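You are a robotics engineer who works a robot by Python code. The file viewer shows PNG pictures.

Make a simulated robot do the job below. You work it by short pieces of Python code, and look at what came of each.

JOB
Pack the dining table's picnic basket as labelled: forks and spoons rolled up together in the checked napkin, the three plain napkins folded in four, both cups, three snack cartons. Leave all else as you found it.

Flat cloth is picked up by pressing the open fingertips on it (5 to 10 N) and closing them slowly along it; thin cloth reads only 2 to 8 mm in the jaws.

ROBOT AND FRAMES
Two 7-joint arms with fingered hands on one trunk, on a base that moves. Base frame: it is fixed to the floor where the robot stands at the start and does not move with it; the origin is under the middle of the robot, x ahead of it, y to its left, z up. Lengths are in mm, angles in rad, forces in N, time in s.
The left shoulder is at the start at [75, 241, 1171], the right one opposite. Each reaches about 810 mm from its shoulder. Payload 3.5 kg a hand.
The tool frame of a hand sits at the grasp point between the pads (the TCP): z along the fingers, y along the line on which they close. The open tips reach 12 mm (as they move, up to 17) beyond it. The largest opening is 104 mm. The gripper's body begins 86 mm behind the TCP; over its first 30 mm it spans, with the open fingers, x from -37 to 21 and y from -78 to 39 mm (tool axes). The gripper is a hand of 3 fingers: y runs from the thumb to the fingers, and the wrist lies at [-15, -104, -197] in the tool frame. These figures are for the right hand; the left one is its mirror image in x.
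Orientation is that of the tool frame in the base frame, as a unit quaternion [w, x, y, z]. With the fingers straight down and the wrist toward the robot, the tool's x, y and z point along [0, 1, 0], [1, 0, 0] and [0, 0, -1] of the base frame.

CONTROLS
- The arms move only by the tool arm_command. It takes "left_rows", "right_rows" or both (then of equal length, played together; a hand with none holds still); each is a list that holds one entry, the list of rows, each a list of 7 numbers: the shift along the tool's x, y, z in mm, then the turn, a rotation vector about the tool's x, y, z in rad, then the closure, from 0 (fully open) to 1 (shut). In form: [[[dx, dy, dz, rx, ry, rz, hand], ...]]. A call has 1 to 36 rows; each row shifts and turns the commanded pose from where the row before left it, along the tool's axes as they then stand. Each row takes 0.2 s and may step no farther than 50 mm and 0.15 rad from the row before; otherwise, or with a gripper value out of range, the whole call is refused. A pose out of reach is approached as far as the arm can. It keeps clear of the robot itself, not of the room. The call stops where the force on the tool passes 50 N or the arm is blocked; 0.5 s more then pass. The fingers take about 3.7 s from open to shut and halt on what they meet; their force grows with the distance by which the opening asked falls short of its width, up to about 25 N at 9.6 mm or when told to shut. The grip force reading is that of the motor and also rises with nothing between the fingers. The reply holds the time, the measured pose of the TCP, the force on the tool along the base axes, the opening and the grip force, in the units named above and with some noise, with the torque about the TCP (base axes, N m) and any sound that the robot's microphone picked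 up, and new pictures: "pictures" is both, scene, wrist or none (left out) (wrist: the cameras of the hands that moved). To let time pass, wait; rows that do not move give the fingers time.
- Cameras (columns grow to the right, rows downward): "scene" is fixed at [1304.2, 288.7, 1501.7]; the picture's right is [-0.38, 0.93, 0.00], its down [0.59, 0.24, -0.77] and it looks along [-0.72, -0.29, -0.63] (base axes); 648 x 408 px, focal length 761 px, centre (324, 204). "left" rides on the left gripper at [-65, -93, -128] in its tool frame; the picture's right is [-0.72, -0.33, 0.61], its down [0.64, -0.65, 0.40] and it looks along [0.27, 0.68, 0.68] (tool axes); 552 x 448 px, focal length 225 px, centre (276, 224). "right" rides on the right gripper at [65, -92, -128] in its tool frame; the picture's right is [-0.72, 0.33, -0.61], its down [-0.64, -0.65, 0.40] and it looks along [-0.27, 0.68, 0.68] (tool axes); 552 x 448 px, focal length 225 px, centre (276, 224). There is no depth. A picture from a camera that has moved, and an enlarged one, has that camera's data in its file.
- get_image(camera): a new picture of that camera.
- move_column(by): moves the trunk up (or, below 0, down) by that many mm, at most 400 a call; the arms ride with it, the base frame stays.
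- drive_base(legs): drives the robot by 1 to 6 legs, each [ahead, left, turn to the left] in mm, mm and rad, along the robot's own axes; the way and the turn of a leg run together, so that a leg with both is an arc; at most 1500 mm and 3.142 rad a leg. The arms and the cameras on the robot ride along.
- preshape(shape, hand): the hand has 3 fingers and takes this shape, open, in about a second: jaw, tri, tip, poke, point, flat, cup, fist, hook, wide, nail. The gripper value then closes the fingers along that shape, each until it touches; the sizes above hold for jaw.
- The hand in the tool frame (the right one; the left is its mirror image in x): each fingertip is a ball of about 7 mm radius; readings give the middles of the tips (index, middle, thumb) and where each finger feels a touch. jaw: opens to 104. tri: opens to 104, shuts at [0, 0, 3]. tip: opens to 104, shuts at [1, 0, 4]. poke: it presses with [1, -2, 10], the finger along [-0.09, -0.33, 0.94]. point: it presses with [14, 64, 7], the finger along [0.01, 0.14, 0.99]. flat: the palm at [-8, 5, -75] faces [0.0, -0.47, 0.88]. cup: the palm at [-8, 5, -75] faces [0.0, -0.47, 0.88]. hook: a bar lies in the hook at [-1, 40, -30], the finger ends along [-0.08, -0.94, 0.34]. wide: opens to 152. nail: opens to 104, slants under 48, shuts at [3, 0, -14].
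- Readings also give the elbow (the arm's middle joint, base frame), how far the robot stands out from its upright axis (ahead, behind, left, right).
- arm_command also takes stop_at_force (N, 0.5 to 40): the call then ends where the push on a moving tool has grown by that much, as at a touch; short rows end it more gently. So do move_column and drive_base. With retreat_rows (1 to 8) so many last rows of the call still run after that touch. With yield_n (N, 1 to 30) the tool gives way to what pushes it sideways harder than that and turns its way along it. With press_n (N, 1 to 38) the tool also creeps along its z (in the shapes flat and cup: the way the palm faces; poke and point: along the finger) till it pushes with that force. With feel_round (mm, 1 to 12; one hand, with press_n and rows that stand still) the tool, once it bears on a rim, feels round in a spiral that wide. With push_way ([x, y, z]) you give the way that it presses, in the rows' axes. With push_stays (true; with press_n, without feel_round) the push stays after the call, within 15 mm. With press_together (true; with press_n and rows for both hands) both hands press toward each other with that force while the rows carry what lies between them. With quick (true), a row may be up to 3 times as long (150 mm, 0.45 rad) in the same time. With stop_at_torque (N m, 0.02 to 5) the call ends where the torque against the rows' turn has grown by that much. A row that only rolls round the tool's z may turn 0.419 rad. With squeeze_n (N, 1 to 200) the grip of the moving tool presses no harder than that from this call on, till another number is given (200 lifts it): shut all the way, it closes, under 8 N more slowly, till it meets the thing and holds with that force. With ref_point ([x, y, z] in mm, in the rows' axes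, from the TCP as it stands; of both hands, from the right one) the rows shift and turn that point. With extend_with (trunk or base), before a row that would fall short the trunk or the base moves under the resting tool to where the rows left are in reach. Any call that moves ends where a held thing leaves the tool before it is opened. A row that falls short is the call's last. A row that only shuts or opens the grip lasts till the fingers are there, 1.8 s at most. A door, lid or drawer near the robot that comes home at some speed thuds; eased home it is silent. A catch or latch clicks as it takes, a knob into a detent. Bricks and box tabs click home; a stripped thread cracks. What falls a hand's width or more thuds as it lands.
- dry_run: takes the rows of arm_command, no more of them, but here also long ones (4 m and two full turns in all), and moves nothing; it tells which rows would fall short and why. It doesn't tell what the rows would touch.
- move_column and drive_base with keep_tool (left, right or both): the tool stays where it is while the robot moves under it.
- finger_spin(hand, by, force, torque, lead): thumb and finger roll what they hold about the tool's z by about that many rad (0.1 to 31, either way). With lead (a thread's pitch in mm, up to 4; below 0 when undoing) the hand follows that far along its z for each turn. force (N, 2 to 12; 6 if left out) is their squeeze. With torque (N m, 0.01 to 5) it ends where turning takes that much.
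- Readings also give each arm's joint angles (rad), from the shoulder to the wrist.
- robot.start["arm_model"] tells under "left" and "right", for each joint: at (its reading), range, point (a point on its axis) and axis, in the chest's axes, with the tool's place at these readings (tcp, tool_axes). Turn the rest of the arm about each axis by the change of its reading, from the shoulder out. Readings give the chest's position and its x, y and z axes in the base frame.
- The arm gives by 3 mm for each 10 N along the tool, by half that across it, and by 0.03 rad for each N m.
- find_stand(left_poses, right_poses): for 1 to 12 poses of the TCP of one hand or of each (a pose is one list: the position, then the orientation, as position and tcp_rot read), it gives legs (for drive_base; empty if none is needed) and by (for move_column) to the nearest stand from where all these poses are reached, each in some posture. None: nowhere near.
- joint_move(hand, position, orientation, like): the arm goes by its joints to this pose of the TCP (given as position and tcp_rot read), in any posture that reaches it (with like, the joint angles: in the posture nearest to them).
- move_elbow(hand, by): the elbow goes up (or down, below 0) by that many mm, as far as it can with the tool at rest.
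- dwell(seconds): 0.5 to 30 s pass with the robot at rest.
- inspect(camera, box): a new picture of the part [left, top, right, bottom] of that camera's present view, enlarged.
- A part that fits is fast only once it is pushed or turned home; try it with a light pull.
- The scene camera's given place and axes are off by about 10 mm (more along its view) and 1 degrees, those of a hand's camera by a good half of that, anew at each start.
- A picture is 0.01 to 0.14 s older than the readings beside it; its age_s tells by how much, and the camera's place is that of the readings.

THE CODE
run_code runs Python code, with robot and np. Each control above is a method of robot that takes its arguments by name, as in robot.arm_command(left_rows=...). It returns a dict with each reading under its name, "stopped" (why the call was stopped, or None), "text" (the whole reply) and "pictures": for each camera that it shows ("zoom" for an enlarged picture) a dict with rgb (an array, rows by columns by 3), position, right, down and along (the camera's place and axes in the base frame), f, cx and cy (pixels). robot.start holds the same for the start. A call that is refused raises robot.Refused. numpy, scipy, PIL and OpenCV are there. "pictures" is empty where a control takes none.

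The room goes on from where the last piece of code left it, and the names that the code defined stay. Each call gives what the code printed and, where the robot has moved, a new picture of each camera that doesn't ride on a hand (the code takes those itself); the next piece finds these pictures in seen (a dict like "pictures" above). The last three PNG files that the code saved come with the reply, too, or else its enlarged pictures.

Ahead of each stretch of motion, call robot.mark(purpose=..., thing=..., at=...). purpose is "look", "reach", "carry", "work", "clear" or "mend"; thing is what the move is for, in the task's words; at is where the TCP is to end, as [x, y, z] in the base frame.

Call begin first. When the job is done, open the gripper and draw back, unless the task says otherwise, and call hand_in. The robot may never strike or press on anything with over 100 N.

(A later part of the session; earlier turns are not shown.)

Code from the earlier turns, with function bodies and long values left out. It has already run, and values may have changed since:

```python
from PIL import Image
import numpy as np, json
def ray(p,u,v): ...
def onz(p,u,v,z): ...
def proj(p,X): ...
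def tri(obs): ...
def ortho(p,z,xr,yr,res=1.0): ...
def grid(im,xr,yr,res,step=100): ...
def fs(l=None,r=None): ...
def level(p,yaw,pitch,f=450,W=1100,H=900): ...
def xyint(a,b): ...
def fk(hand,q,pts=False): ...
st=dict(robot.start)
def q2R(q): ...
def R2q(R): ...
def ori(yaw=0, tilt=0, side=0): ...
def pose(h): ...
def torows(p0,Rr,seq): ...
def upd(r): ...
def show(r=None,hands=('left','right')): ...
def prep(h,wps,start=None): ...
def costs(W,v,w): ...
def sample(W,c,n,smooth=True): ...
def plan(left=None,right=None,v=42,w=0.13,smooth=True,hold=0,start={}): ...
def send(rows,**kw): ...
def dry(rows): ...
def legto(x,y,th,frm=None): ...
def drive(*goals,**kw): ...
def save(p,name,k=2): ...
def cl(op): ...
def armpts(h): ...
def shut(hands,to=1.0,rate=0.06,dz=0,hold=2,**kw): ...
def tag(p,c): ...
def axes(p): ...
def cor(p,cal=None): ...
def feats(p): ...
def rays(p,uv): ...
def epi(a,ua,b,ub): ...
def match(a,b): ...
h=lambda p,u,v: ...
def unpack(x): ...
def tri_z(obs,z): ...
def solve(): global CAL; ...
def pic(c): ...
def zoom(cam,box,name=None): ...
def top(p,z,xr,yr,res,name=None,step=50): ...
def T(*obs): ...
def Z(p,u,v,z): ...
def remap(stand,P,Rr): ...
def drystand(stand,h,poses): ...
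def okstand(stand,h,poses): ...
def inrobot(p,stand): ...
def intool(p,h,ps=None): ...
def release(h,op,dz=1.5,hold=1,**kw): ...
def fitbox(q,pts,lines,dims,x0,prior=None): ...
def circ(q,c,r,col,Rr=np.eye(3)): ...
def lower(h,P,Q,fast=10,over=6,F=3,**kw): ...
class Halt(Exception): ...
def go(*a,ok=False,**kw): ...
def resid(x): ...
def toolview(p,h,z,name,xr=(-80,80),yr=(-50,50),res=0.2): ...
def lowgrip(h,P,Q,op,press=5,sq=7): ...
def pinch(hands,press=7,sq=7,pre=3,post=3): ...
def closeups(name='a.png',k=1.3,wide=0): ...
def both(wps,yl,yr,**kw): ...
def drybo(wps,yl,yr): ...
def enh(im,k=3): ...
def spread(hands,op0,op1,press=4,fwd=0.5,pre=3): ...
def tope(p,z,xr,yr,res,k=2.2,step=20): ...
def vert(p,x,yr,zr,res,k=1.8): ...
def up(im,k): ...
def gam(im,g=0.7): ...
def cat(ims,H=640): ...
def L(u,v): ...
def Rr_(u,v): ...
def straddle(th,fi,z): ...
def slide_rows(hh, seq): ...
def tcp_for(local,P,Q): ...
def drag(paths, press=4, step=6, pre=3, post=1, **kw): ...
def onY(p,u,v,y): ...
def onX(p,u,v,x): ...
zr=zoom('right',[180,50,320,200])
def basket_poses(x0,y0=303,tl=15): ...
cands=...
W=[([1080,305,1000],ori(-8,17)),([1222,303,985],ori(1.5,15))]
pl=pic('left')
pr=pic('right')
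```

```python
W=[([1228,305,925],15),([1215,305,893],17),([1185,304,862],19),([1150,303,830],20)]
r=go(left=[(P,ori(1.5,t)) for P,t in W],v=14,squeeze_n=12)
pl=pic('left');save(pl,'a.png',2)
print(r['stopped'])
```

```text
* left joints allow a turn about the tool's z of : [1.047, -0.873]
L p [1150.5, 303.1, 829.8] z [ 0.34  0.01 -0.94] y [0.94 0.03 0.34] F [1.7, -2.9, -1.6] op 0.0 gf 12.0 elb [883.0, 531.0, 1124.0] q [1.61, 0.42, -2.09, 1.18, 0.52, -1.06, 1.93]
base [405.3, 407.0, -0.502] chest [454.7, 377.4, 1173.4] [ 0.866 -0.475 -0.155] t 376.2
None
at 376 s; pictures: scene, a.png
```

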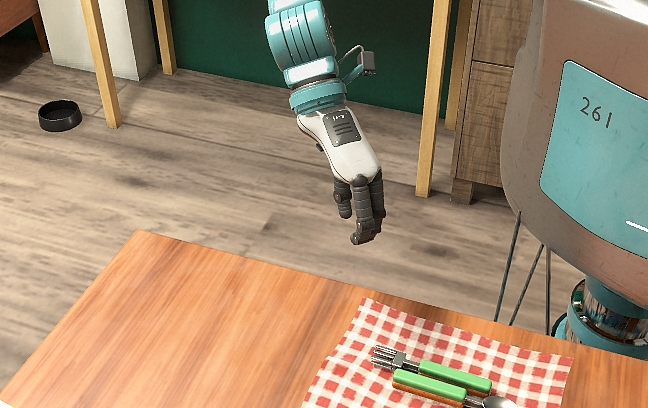

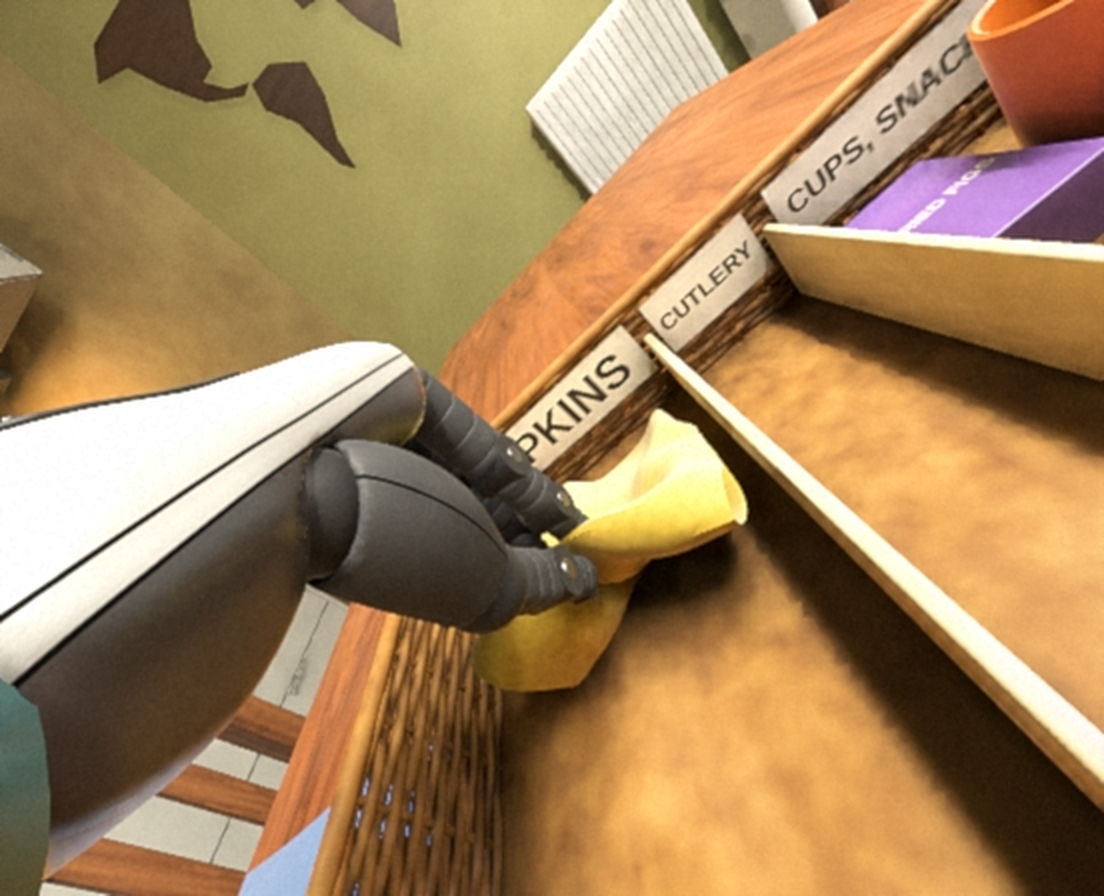

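```python
r=go(left=[([1120,303,805],ori(1.5,21)),([1102,302,794],ori(1.5,22))],v=10,squeeze_n=12)
pl=pic('left');save(pl,'a.png',2)
robot.mark(purpose='clear',thing='yellow napkin',at=[1080,330,960])
r=release('left',24,dz=3,hold=1)
r=go(left=[([1085,302,815],ori(1.5,20),cl(26)),([1085,305,880],ori(1.5,10),cl(28)),([1110,335,950],ori(0,-5),cl(28))],v=22,hold=1)
pl=pic('left');save(pl,'l.png',2)
Image.fromarray(tope(pl,780,(950,1290),(200,420),0.4,k=1.8)).save('r.png')
```

```text
* left joints allow a turn about the tool's z of : [2.269, -1.047]
L p [1101.6, 302.2, 794.2] z [ 0.37  0.01 -0.93] y [0.93 0.03 0.37] F [1.5, -2.9, -0.6] op 0.0 gf 11.7 elb [879.0, 532.0, 1105.0] q [1.54, 0.42, -2.12, 1.32, 0.38, -1.2, 2.12]
base [405.3, 407.0, -0.502] chest [454.3, 377.5, 1174.7] [ 0.867 -0.475 -0.154] t 379.2
 * left joints allow a turn about the tool's z of : [2.269, -1.222]
L p [1101.3, 302.1, 796.6] z [ 0.37  0.   -0.93] y [0.93 0.03 0.37] F [1.6, -3.1, -2.0] op 23.8 gf 0.1 elb [880.0, 533.0, 1106.0] q [1.55, 0.42, -2.11, 1.33, 0.39, -1.2, 2.11]
base [405.3, 407.0, -0.502] chest [454.4, 377.5, 1174.7] [ 0.867 -0.475 -0.154] t 380.0
 * left joints allow a turn about the tool's z of : [1.571, -1.047]
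L p [1110.0, 334.3, 950.6] z [-0.08  0.   -1.  ] y [ 1.   -0.   -0.08] F [0.1, -1.1, 0.3] op 29.2 gf 0.0 elb [888.0, 589.0, 1207.0] q [1.9, 0.62, -1.92, 1.33, 1.21, -1.19, 1.33]
base [405.3, 407.0, -0.502] chest [454.2, 377.5, 1175.1] [ 0.867 -0.475 -0.153] t 382.8
at 383 s; pictures: scene, a.png, l.png, r.png
```

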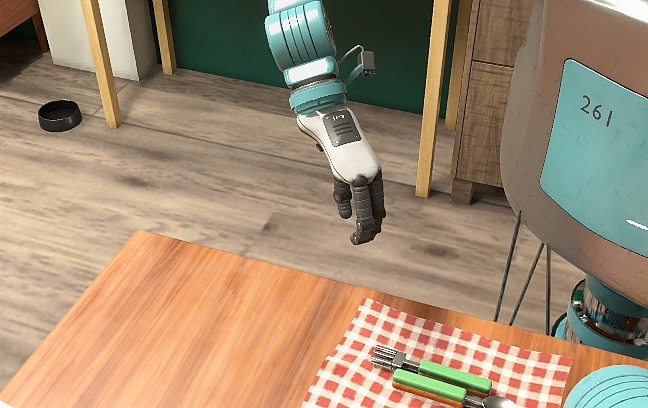

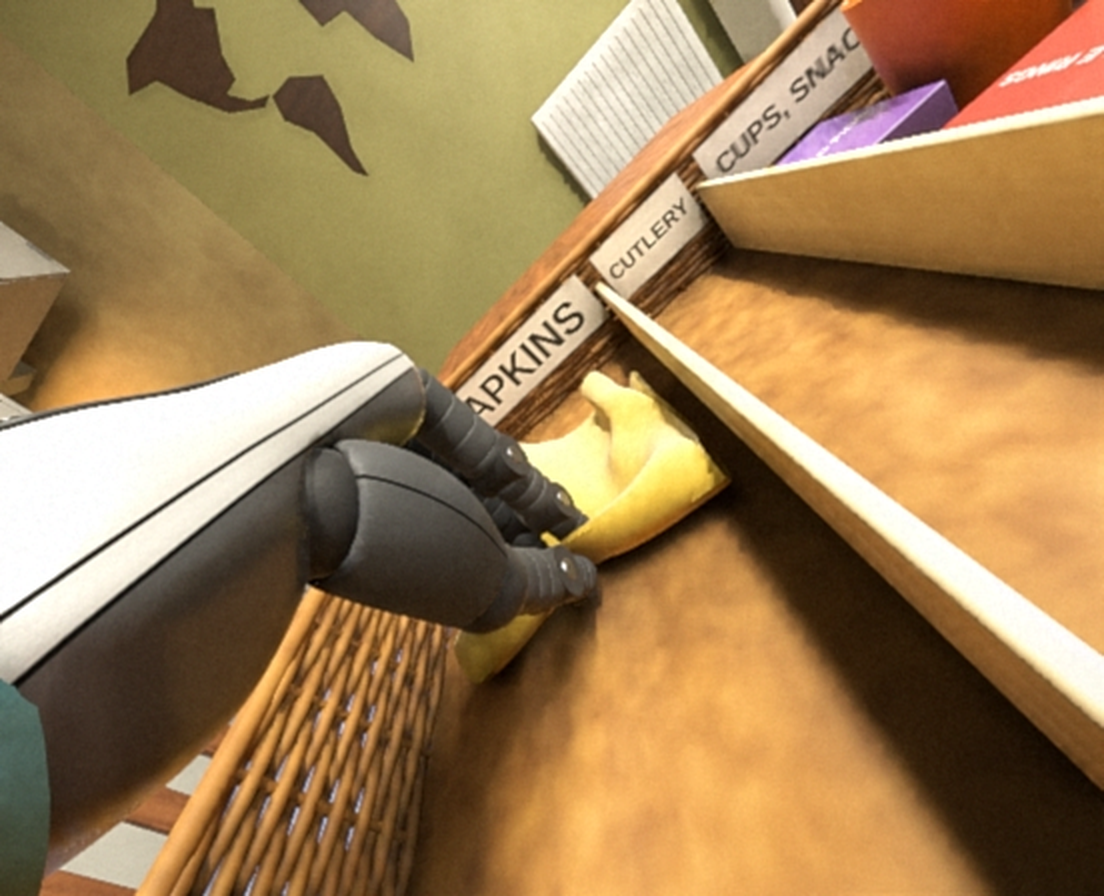

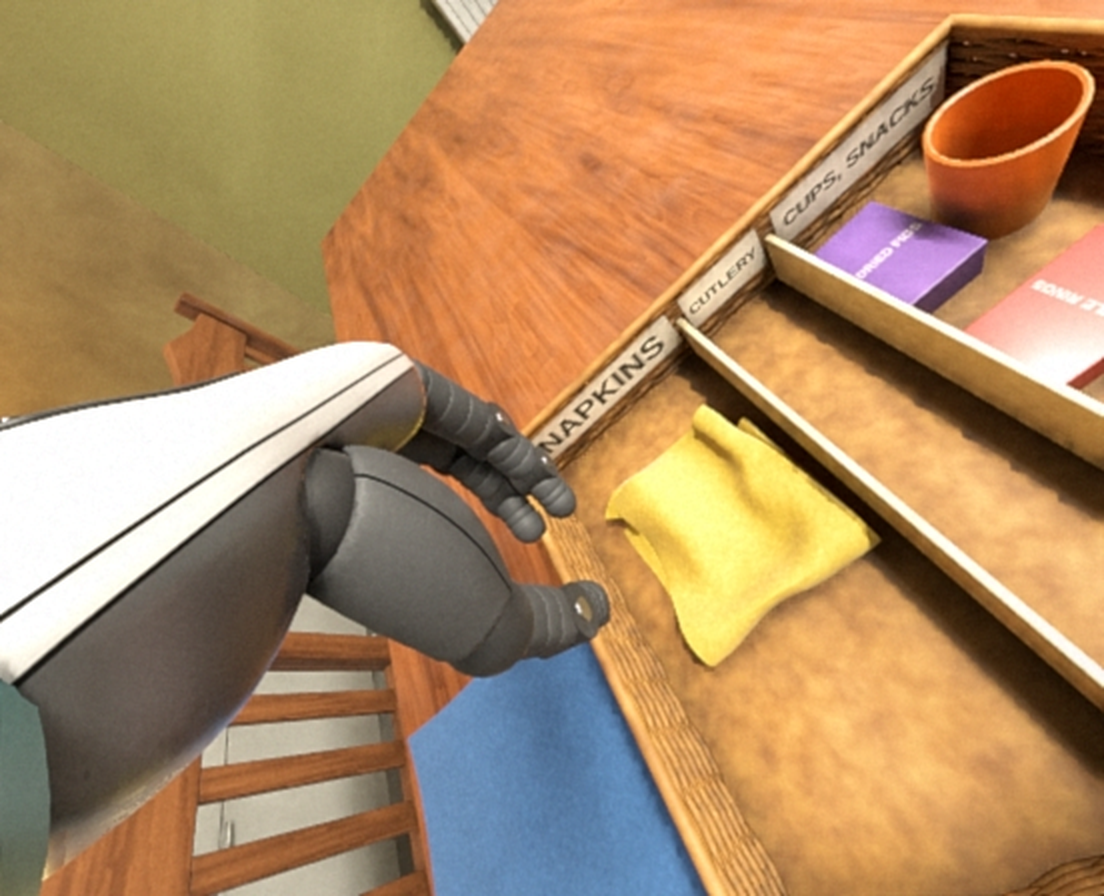

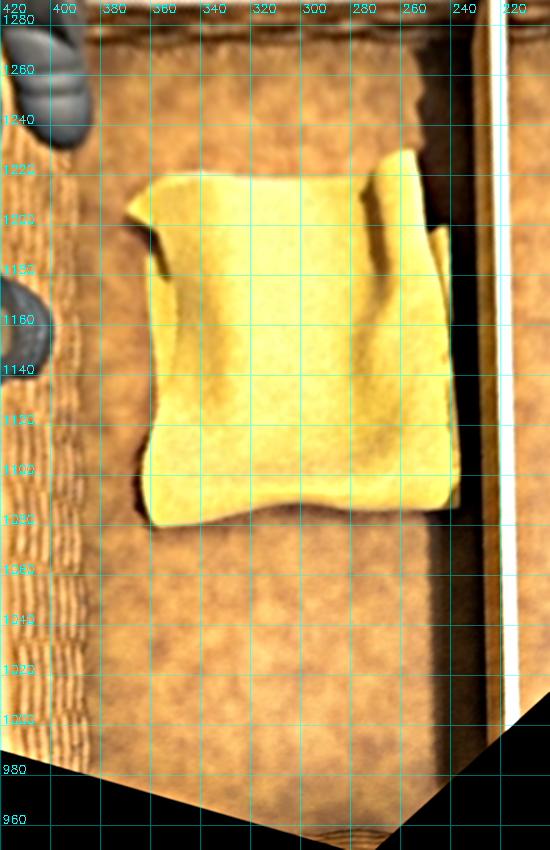

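```python
zl=zoom('left',[290,190,450,340]);Image.fromarray(up(enh(gam(zl['rgb'],1.6),1.8),1.9)).save('l.png')
```

```text
at 383 s; pictures: l.png
```

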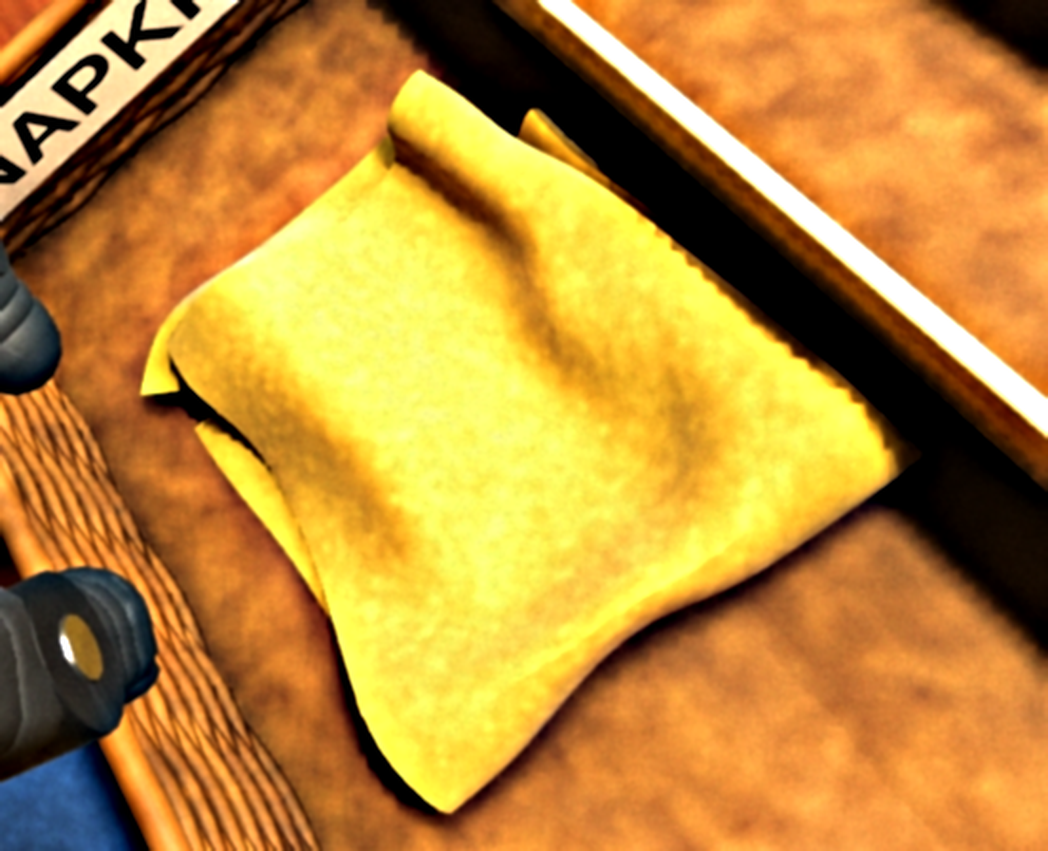

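```python
def now_pose(stand,P,Q): return remap(stand,P,Q)
S=(385,486,0)
robot.mark(purpose='reach',thing='blue napkin',at=[1041,519,783])
Lw=[(*now_pose(S,[1010,612,940],ori(0,0)),cl(28))];Rw=[(*now_pose(S,[1010,430,940],ori(0,0)),cl(28))]
r=go(left=Lw,right=Rw,v=40)
r=drive(S)
pl=pic('left'); pr=pic('right')
save(pl,'l.png',2); save(pr,'r.png',2)
a=tope(pl,770.5,(880,1200),(350,680),0.6,k=1.8);b=tope(pr,770.5,(880,1200),(350,680),0.6,k=1.8)
Image.fromarray(np.hstack([a,b])).save('a.png')
```

```text
* left joints allow a turn about the tool's z of : [1.571, -1.571]
 * right joints allow a turn about the tool's z of : [1.222, -1.571]
L p [1014.3, 215.8, 940.0] z [-0.01  0.   -1.  ] y [ 0.88 -0.48 -0.01] F [1.1, -0.6, -0.7] op 29.2 gf 0.1 elb [887.0, 547.0, 1202.0] q [1.87, 0.48, -1.89, 1.53, 1.08, -1.05, 1.26]
R p [926.1, 57.8, 939.2] z [-0.  0. -1.] y [ 0.88 -0.48 -0.  ] F [0.3, 0.0, -0.1] op 27.9 gf 0.0 elb [583.0, -41.0, 1140.0] q [1.61, 0.31, -1.52, 1.42, 0.87, -1.3, 1.19]
base [405.3, 407.0, -0.502] chest [454.3, 377.5, 1175.0] [ 0.867 -0.475 -0.154] t 385.8
L p [1008.8, 613.8, 939.9] z [-0.01 -0.   -1.  ] y [ 1.    0.01 -0.01] F [1.6, -0.8, -0.5] op 29.2 gf 0.1 elb [736.0, 842.0, 1202.0] q [1.87, 0.48, -1.89, 1.53, 1.08, -1.05, 1.26]
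R p [1009.0, 432.5, 939.3] z [-0. -0. -1.] y [ 1.    0.01 -0.  ] F [-0.1, 0.2, 0.1] op 27.9 gf 0.0 elb [758.0, 179.0, 1140.0] q [1.61, 0.31, -1.52, 1.42, 0.87, -1.3, 1.19]
base [386.2, 483.7, 0.008] chest [441.4, 481.6, 1175.0] [ 0.988  0.009 -0.154] t 387.8
at 388 s; pictures: scene, l.png, r.png, a.png
```

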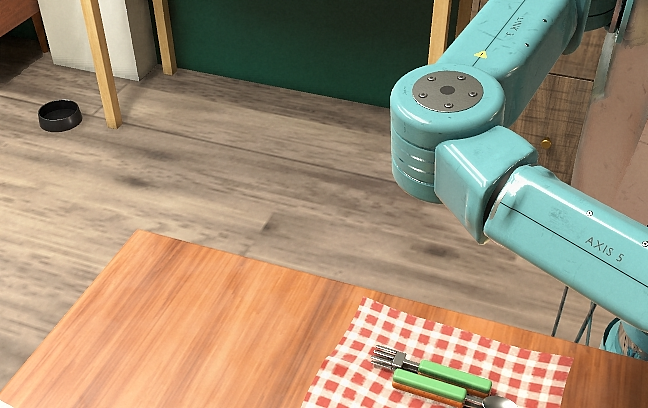

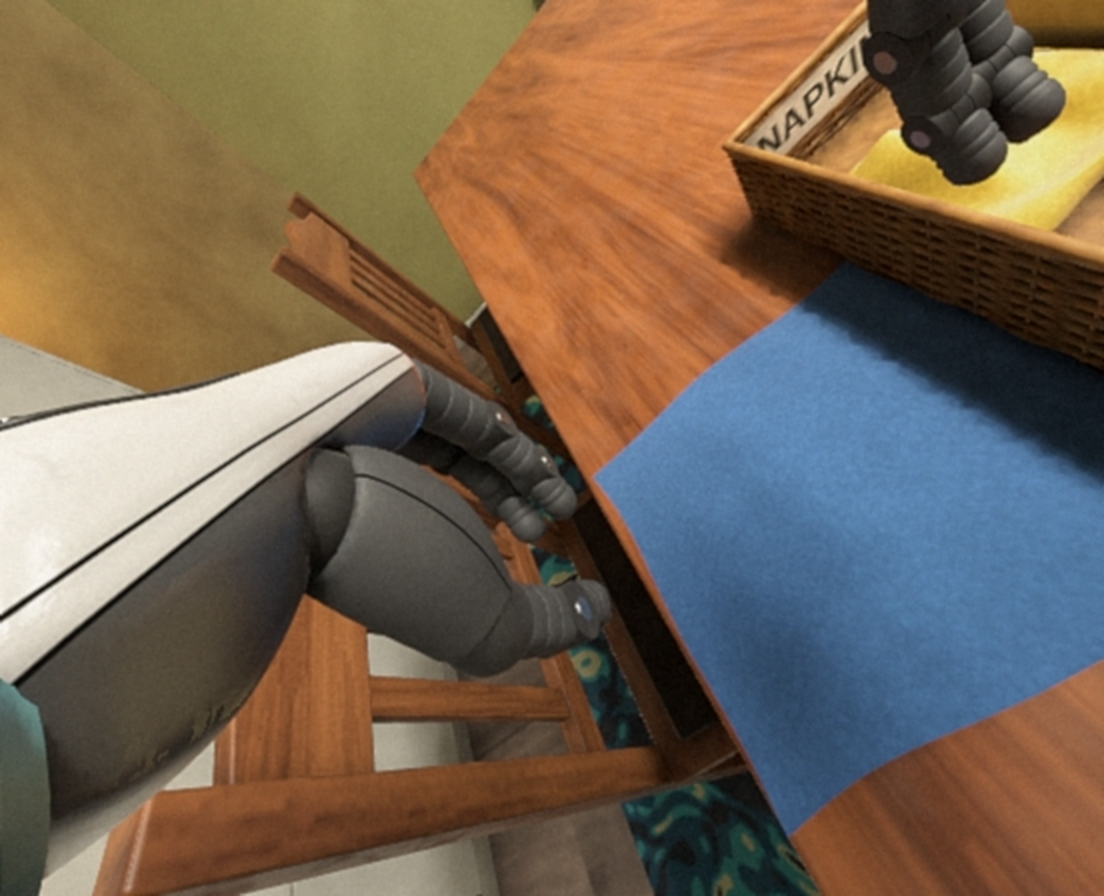

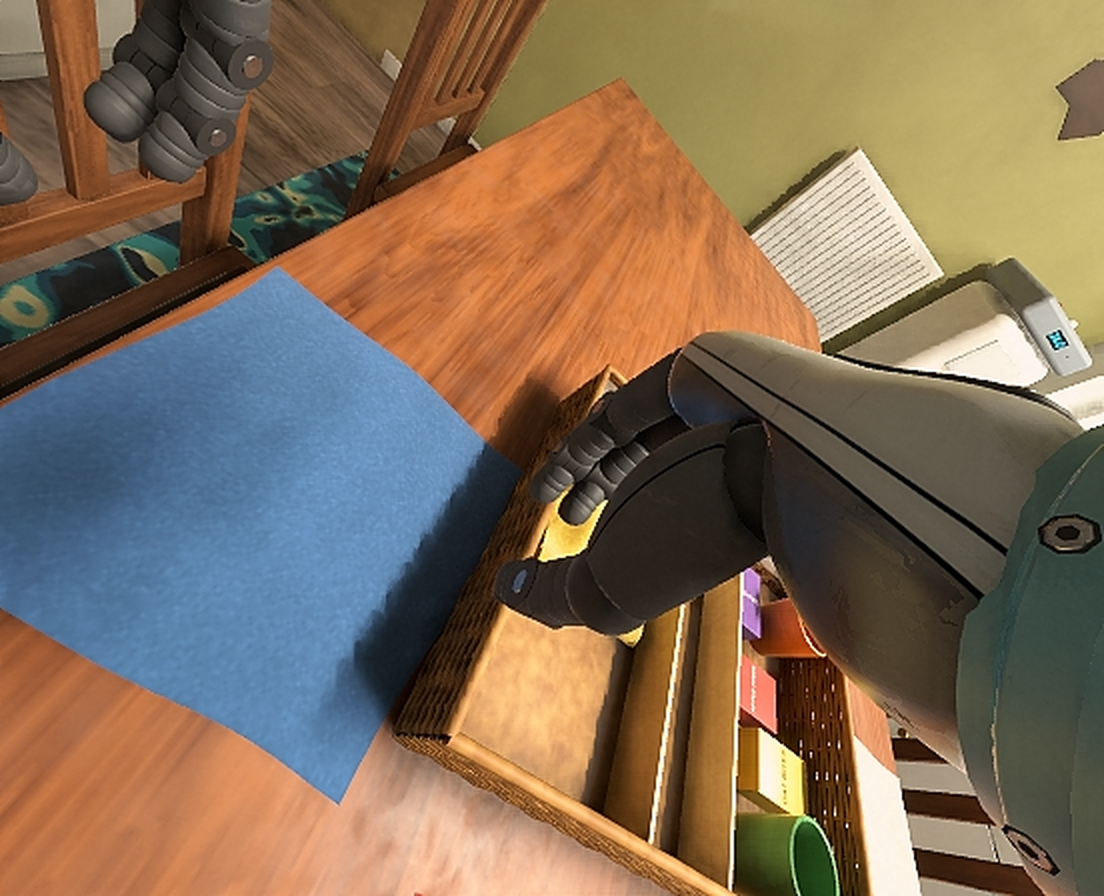

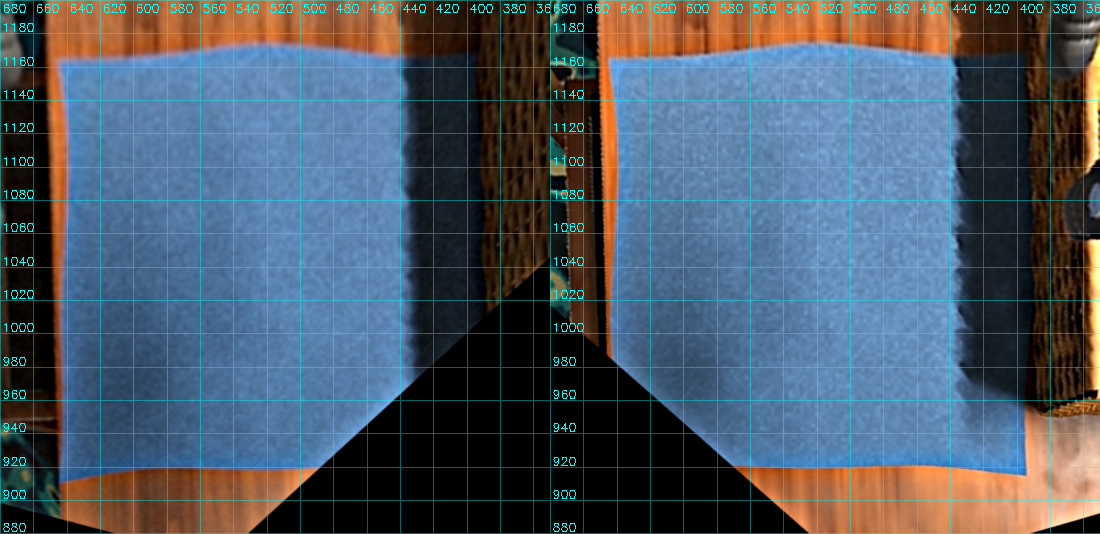

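```python
print('rim',Z(pr,447/2,738/2,842),Z(pr,497/2,612/2,842),Z(pl,1104/2,268/2,842),Z(pl,725/2,148/2,842))
print('post top',onY(pl,150/2,800/2,800),onY(pl,150/2,800/2,780),onY(pl,660/2,750/2,760),onY(pl,660/2,750/2,740))
def two(wps,dy=0): 
    return dict(left=[([x,612+d,z],ori(0,t)) for x,z,t,d in wps],right=[([x,430+d,z],ori(0,t)) for x,z,t,d in wps])
for xe in (800,780,760):
    wps=[(1043,783,0,0),(1040,870,0,5),(1020,945,5,15),(xe+185,918,10,19),(xe+150,885,20,19),(xe+85,838,30,19),(xe+25,798,35,19),(xe,790,35,19),(xe-25,808,33,19),(xe-15,870,15,19)]
    print(xe,dry(plan(**two(wps)))[:200])
for xg in (863,843,823):
  for tl in (60,52):
    Qg=ori(-89,tl)
    poses=[([xg,680,900],ori(-40,25)),([xg,700,830],ori(-88,45)),([xg,678,786],Qg),([xg,655,774],Qg),([xg,715,858],ori(-89,36)),([xg,733,874],ori(-89,33)),([xg,662,903],ori(-89,10)),([xg,585,856],ori(-89,-24)),([xg,555,794],ori(-89,-35))]
    print(xg,tl,drystand(st['robot x, y, heading'],'left',[(np.array(P,float),Q) for P,Q in poses]))
```

```text
rim [952.3 387.2 842. ] [1016.1  391.3  842. ] [1021.5  391.2  842. ] [1276.6  394.7  842. ]
post top [1002.6  800.   989.7] [996.2 780.  995.9] [989.4 760.  625.7] [983.  740.  667.1]
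800 right hand would fall short: row 18, 19, 20 (row 18: the arm would meet the robot's body; short by 24.0 mm and 0.122 rad; another posture of the arm reaches the last pose; with extend_with the robot l
780 left hand would fall short: row 19, 20 (row 19: joint 4 at its end (1 is at the shoulder); short by 13.0 mm and 0.052 rad; the last pose is in reach with the trunk moved by 50.0 mm; with extend_with t
760 left hand would fall short: row 20, 21 (row 20: joint 4 at its end (1 is at the shoulder); short by 23.0 mm and 0.105 rad; the last pose is in reach with the trunk moved by 50.0 mm; with extend_with t
863 60 left hand would fall short: row 3, 4 (row 3: the arm is stretched; short by 6.0 mm and 0.035 rad; another posture of the arm reaches the last pose; with extend_with the r
863 52 every row is in reach
843 60 every row is in reach
843 52 every row is in reach
823 60 every row is in reach
823 52 every row is in reach
at 388 s; pictures: scene
```

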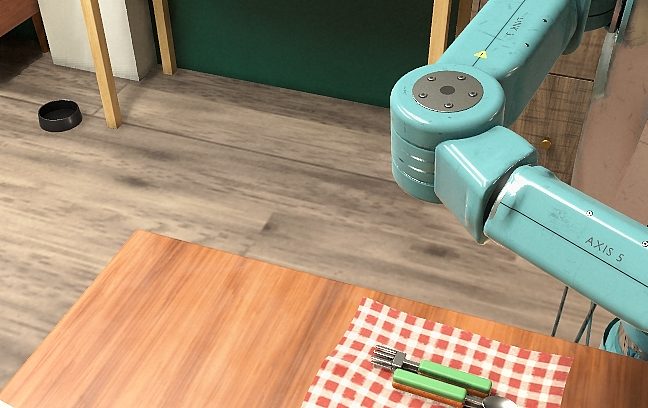

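```python
xe=790
wps=[(1043,783,0,0),(1040,870,0,5),(1020,945,5,15),(xe+185,918,10,19),(xe+150,885,20,19),(xe+85,838,30,19),(xe+25,798,35,19),(xe,790,35,19),(xe-15,810,32,19),(xe+10,870,15,19)]
print(dry(plan(**two(wps)))[:300])
r=go(left=[([1041,612,850],ori(0,0),cl(28)),([1042,612,787],ori(0,0))],right=[([1043,431,850],ori(0,0),cl(28)),([1044.5,431,787],ori(0,0))],v=22)
robot.mark(purpose='work',thing='blue napkin',at=[790,540,790])
r=pinch(['left','right'],press=7,sq=7)
pl=pic('left'); pr=pic('right')
save(pl,'l.png',2); save(pr,'r.png',2)
a=tope(pl,770.5,(880,1200),(350,680),0.6,k=1.8);b=tope(pr,770.5,(880,1200),(350,680),0.6,k=1.8)
Image.fromarray(np.hstack([a,b])).save('a.png')
```

```text
every row is in reach
 * left joints allow a turn about the tool's z of : [0.349, -0.873]
 * right joints allow a turn about the tool's z of : [0.698, -0.524]
L p [1042.5, 612.4, 787.5] z [-0.  0. -1.] y [ 1. -0. -0.] F [0.6, -0.9, 0.1] op 29.2 gf 0.1 elb [747.0, 790.0, 1109.0] q [1.55, 0.3, -1.95, 1.11, 0.92, -0.76, 1.24]
R p [1044.2, 432.8, 787.2] z [-0.01 -0.   -1.  ] y [ 1.    0.   -0.01] F [0.5, -0.5, 0.6] op 27.9 gf 0.1 elb [747.0, 232.0, 1066.0] q [1.37, 0.14, -1.61, 0.95, 0.73, -0.94, 1.13]
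base [386.2, 484.0, 0.008] chest [441.2, 482.5, 1175.0] [ 0.988  0.009 -0.154] t 390.7
 * left_mean force : [0.86, -0.8, 5.5]
 * left_touch : [None, None, [-3.2, -12.9, 12.5]]
 * right_mean force : [-0.17, -0.34, 5.73]
 * left joints allow a turn about the tool's z of : [0.349, -0.873]
 * right joints allow a turn about the tool's z of : [0.524, -0.524]
L p [1042.6, 610.3, 782.2] z [ 0.  0. -1.] y [ 1. -0.  0.] F [0.0, -1.7, 6.3] op 0.0 gf 6.9 elb [747.0, 786.0, 1104.0] q [1.53, 0.29, -1.95, 1.08, 0.91, -0.75, 1.24]
R p [1044.8, 432.7, 783.0] z [-0.  0. -1.] y [1.   0.01 0.  ] F [-0.1, 0.5, 6.1] op 0.0 gf 7.2 elb [746.0, 235.0, 1063.0] q [1.36, 0.13, -1.61, 0.93, 0.72, -0.92, 1.13]
base [386.2, 484.0, 0.008] chest [439.8, 482.3, 1175.1] [ 0.988  0.009 -0.152] t 393.8
left tips [[-6.0, 4.1, 3.7], [10.4, 3.4, 3.9], [0.5, -9.7, 4.5]]
right tips [[6.1, 4.6, 5.4], [-11.2, 4.9, 3.9], [-0.4, -9.2, 4.9]]
at 394 s; pictures: scene, l.png, r.png, a.png
```

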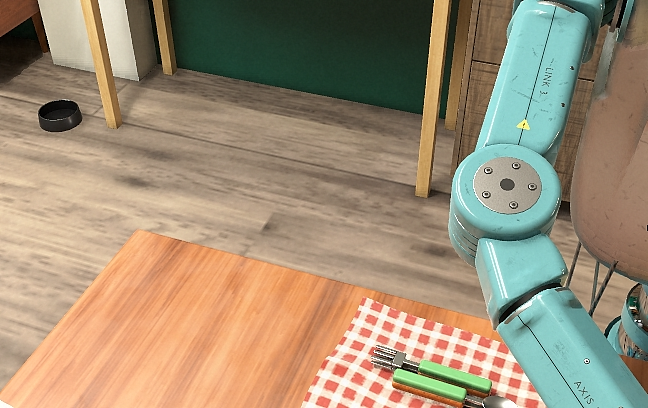

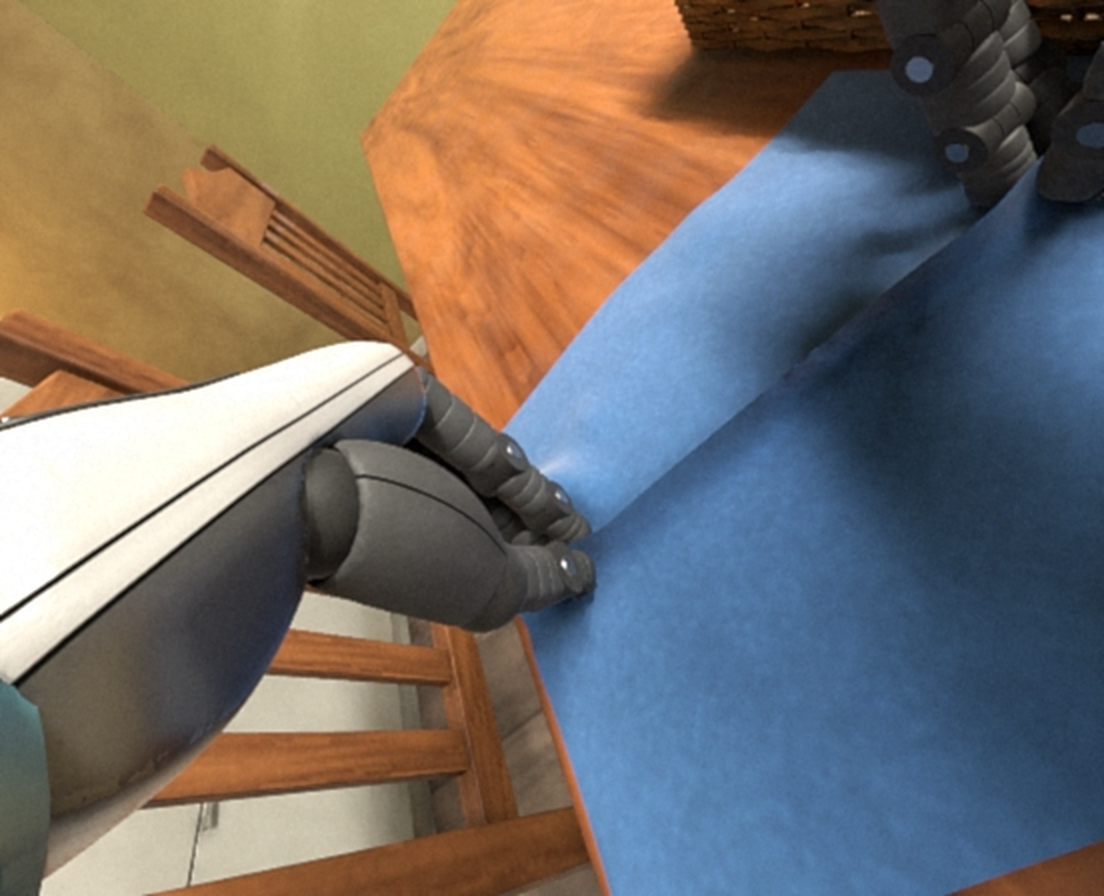

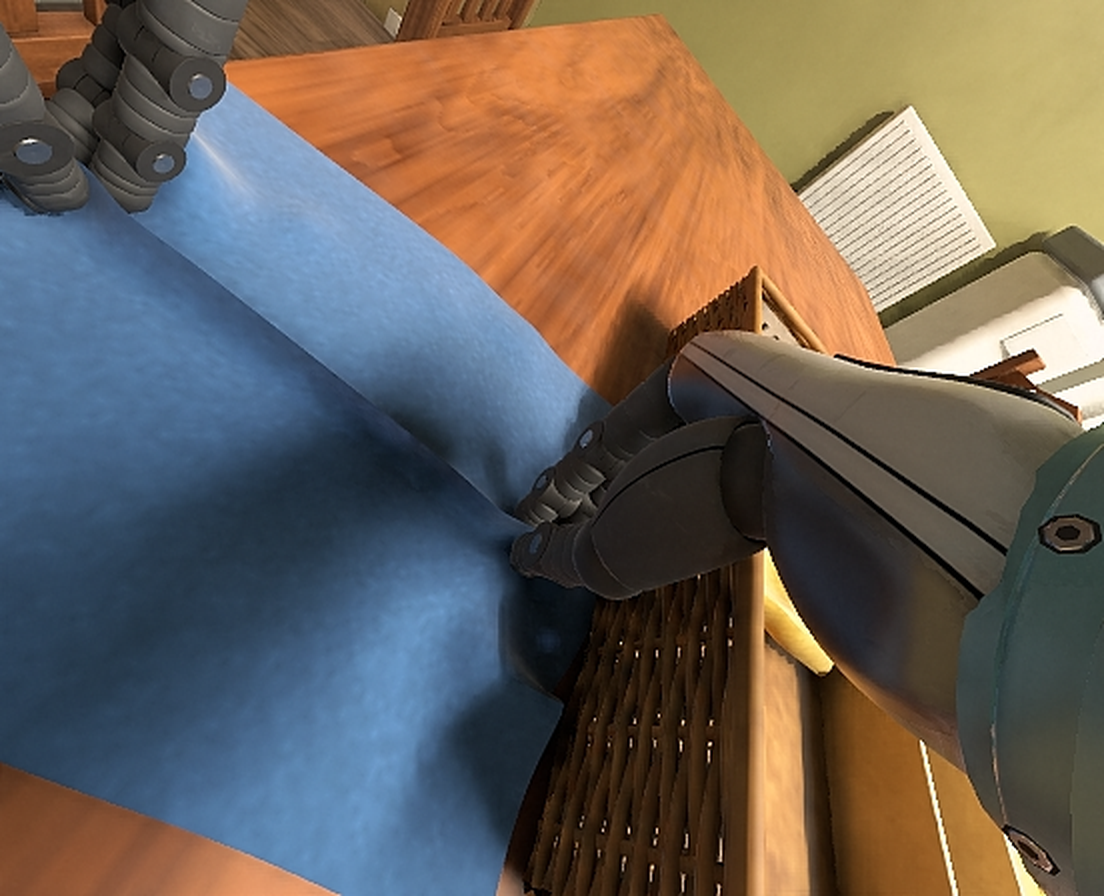

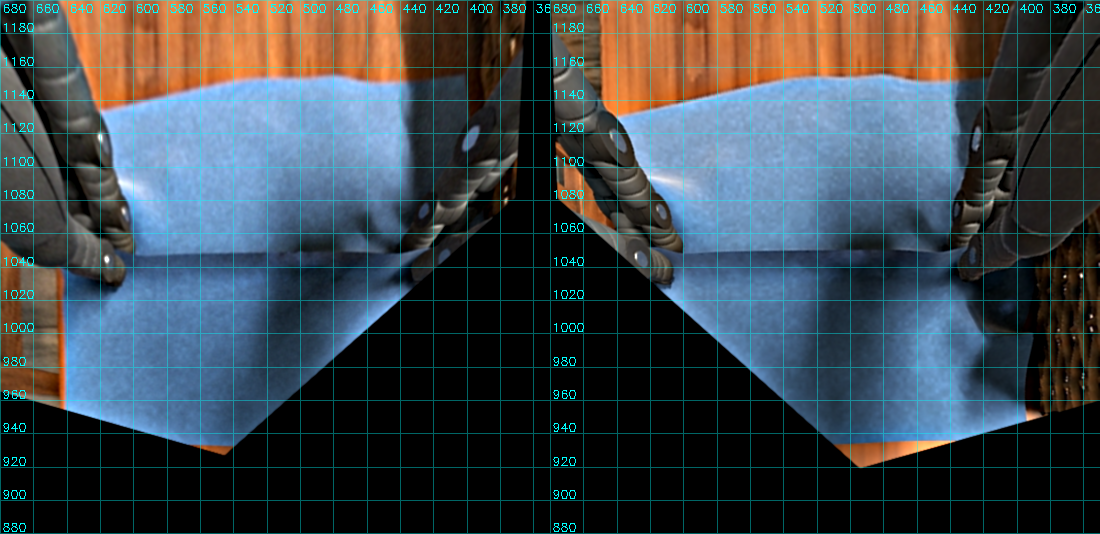

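```python
def two(wps,yl,yr): 
    return dict(left=[([x,yl+d,z],ori(0,t)) for x,z,t,d in wps],right=[([x,yr+d,z],ori(0,t)) for x,z,t,d in wps])
r=go(**two([(1043,830,0,6),(1038,900,2,14),(1015,945,8,19)],610.8,432.3),v=20,hold=2,squeeze_n=12)
pl=pic('left'); pr=pic('right')
save(pl,'l.png',2); save(pr,'r.png',2)
a=vert(pl,1015,(370,700),(770,980),0.5); b=vert(pr,1015,(370,700),(770,980),0.5)
Image.fromarray(np.vstack([np.array(a),np.array(b)])).save('a.png')
```

```text
* left_mean force : [1.72, -4.73, -0.96]
 * right_mean force : [0.34, 3.43, -1.11]
 * left joints allow a turn about the tool's z of : [0.698, -1.92]
 * right joints allow a turn about the tool's z of : [1.396, -1.745]
L p [1014.4, 630.8, 941.4] z [ 0.14  0.   -0.99] y [0.99 0.   0.14] F [1.9, -4.9, -0.8] op 0.0 gf 11.7 elb [725.0, 865.0, 1194.0] q [1.84, 0.57, -1.89, 1.66, 0.84, -1.02, 1.4]
R p [1015.1, 452.2, 941.0] z [ 0.14 -0.   -0.99] y [ 0.99 -0.    0.14] F [0.5, 3.5, -1.7] op 0.0 gf 12.2 elb [758.0, 188.0, 1131.0] q [1.58, 0.28, -1.54, 1.48, 0.68, -1.31, 1.32]
base [386.2, 484.0, 0.008] chest [441.0, 482.5, 1175.3] [ 0.988  0.009 -0.153] t 396.7
at 397 s; pictures: scene, l.png, r.png, a.png
```

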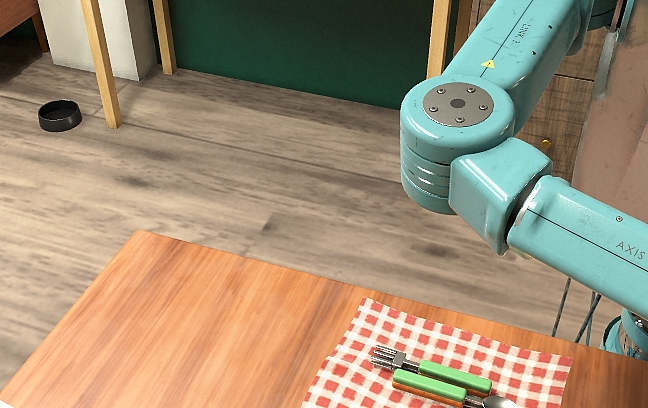

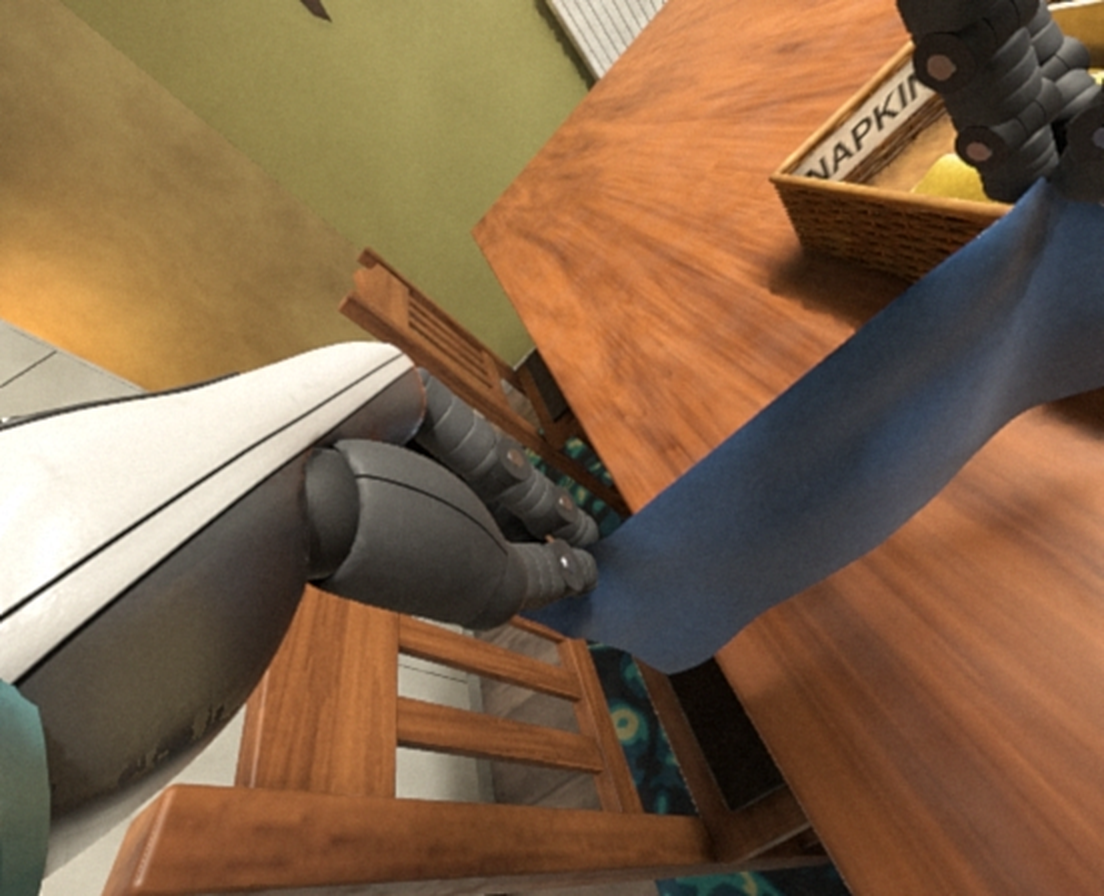

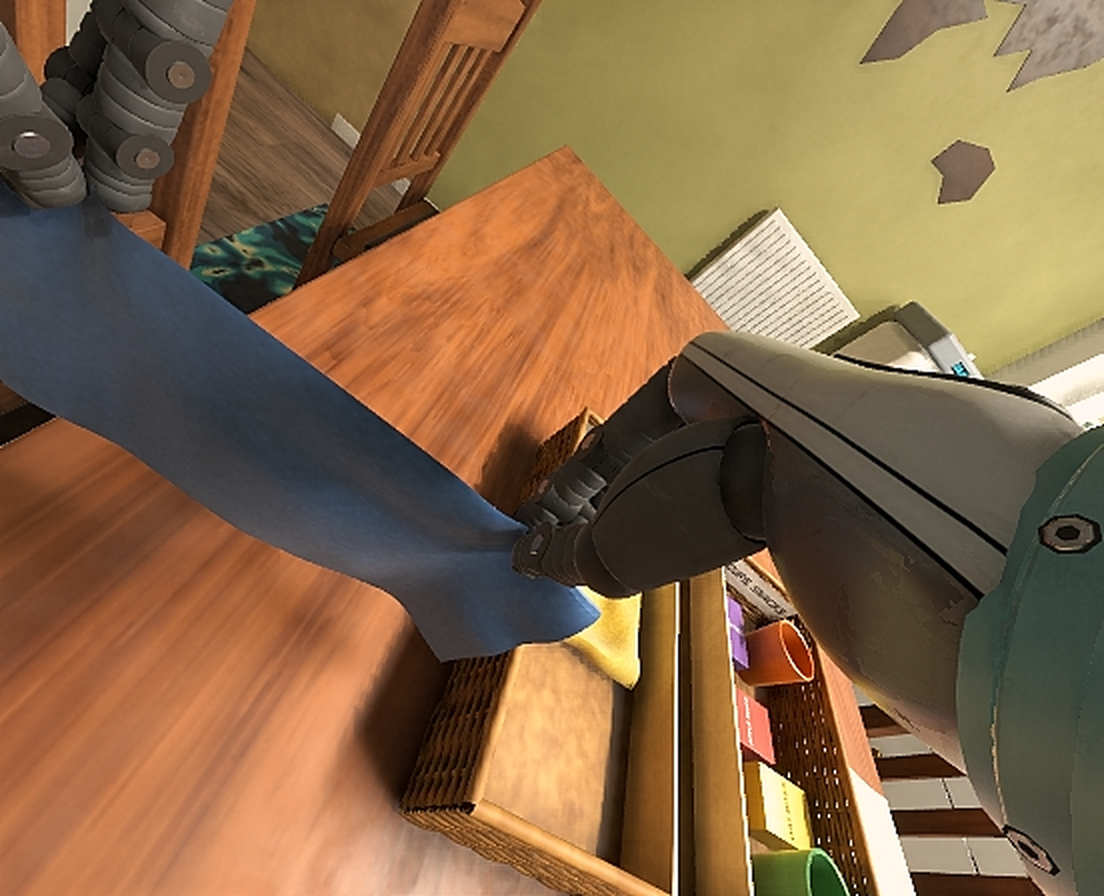

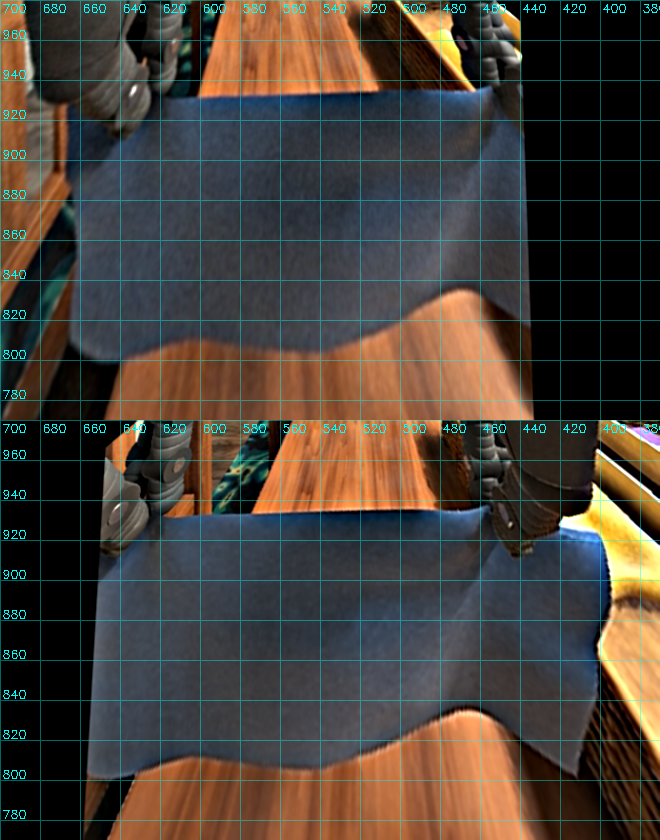

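```python
r=go(**two([(978,918,12,0),(942,886,20,0),(877,838,30,0),(816,798,35,0),(791,790,35,0)],630.0,453.2),v=18,hold=1,squeeze_n=12)
pl=pic('left'); pr=pic('right')
save(pl,'l.png',2); save(pr,'r.png',2)
a=tope(pl,771,(740,960),(370,700),0.5); b=tope(pr,771,(740,960),(370,700),0.5)
Image.fromarray(np.vstack([a,b])).save('a.png')
```

```text
* left joints allow a turn about the tool's z of : [1.92, -1.92]
 * right joints allow a turn about the tool's z of : [1.222, -2.269]
L p [790.7, 630.6, 789.3] z [ 0.57  0.   -0.82] y [ 0.82 -0.    0.57] F [3.7, -6.1, -1.4] op 0.0 gf 11.9 elb [644.0, 895.0, 1005.0] q [1.06, 0.68, -2.1, 2.18, -0.65, -1.7, 1.97]
R p [790.5, 453.1, 788.7] z [ 0.58  0.   -0.82] y [ 0.82 -0.    0.58] F [0.9, 2.9, -2.0] op 0.0 gf 12.3 elb [678.0, 182.0, 966.0] q [1.0, 0.29, -2.01, 1.98, -0.52, -1.87, 1.89]
base [386.2, 484.0, 0.008] chest [441.2, 482.6, 1174.8] [ 0.988  0.009 -0.154] t 401.2
at 401 s; pictures: scene, l.png, r.png, a.png
```

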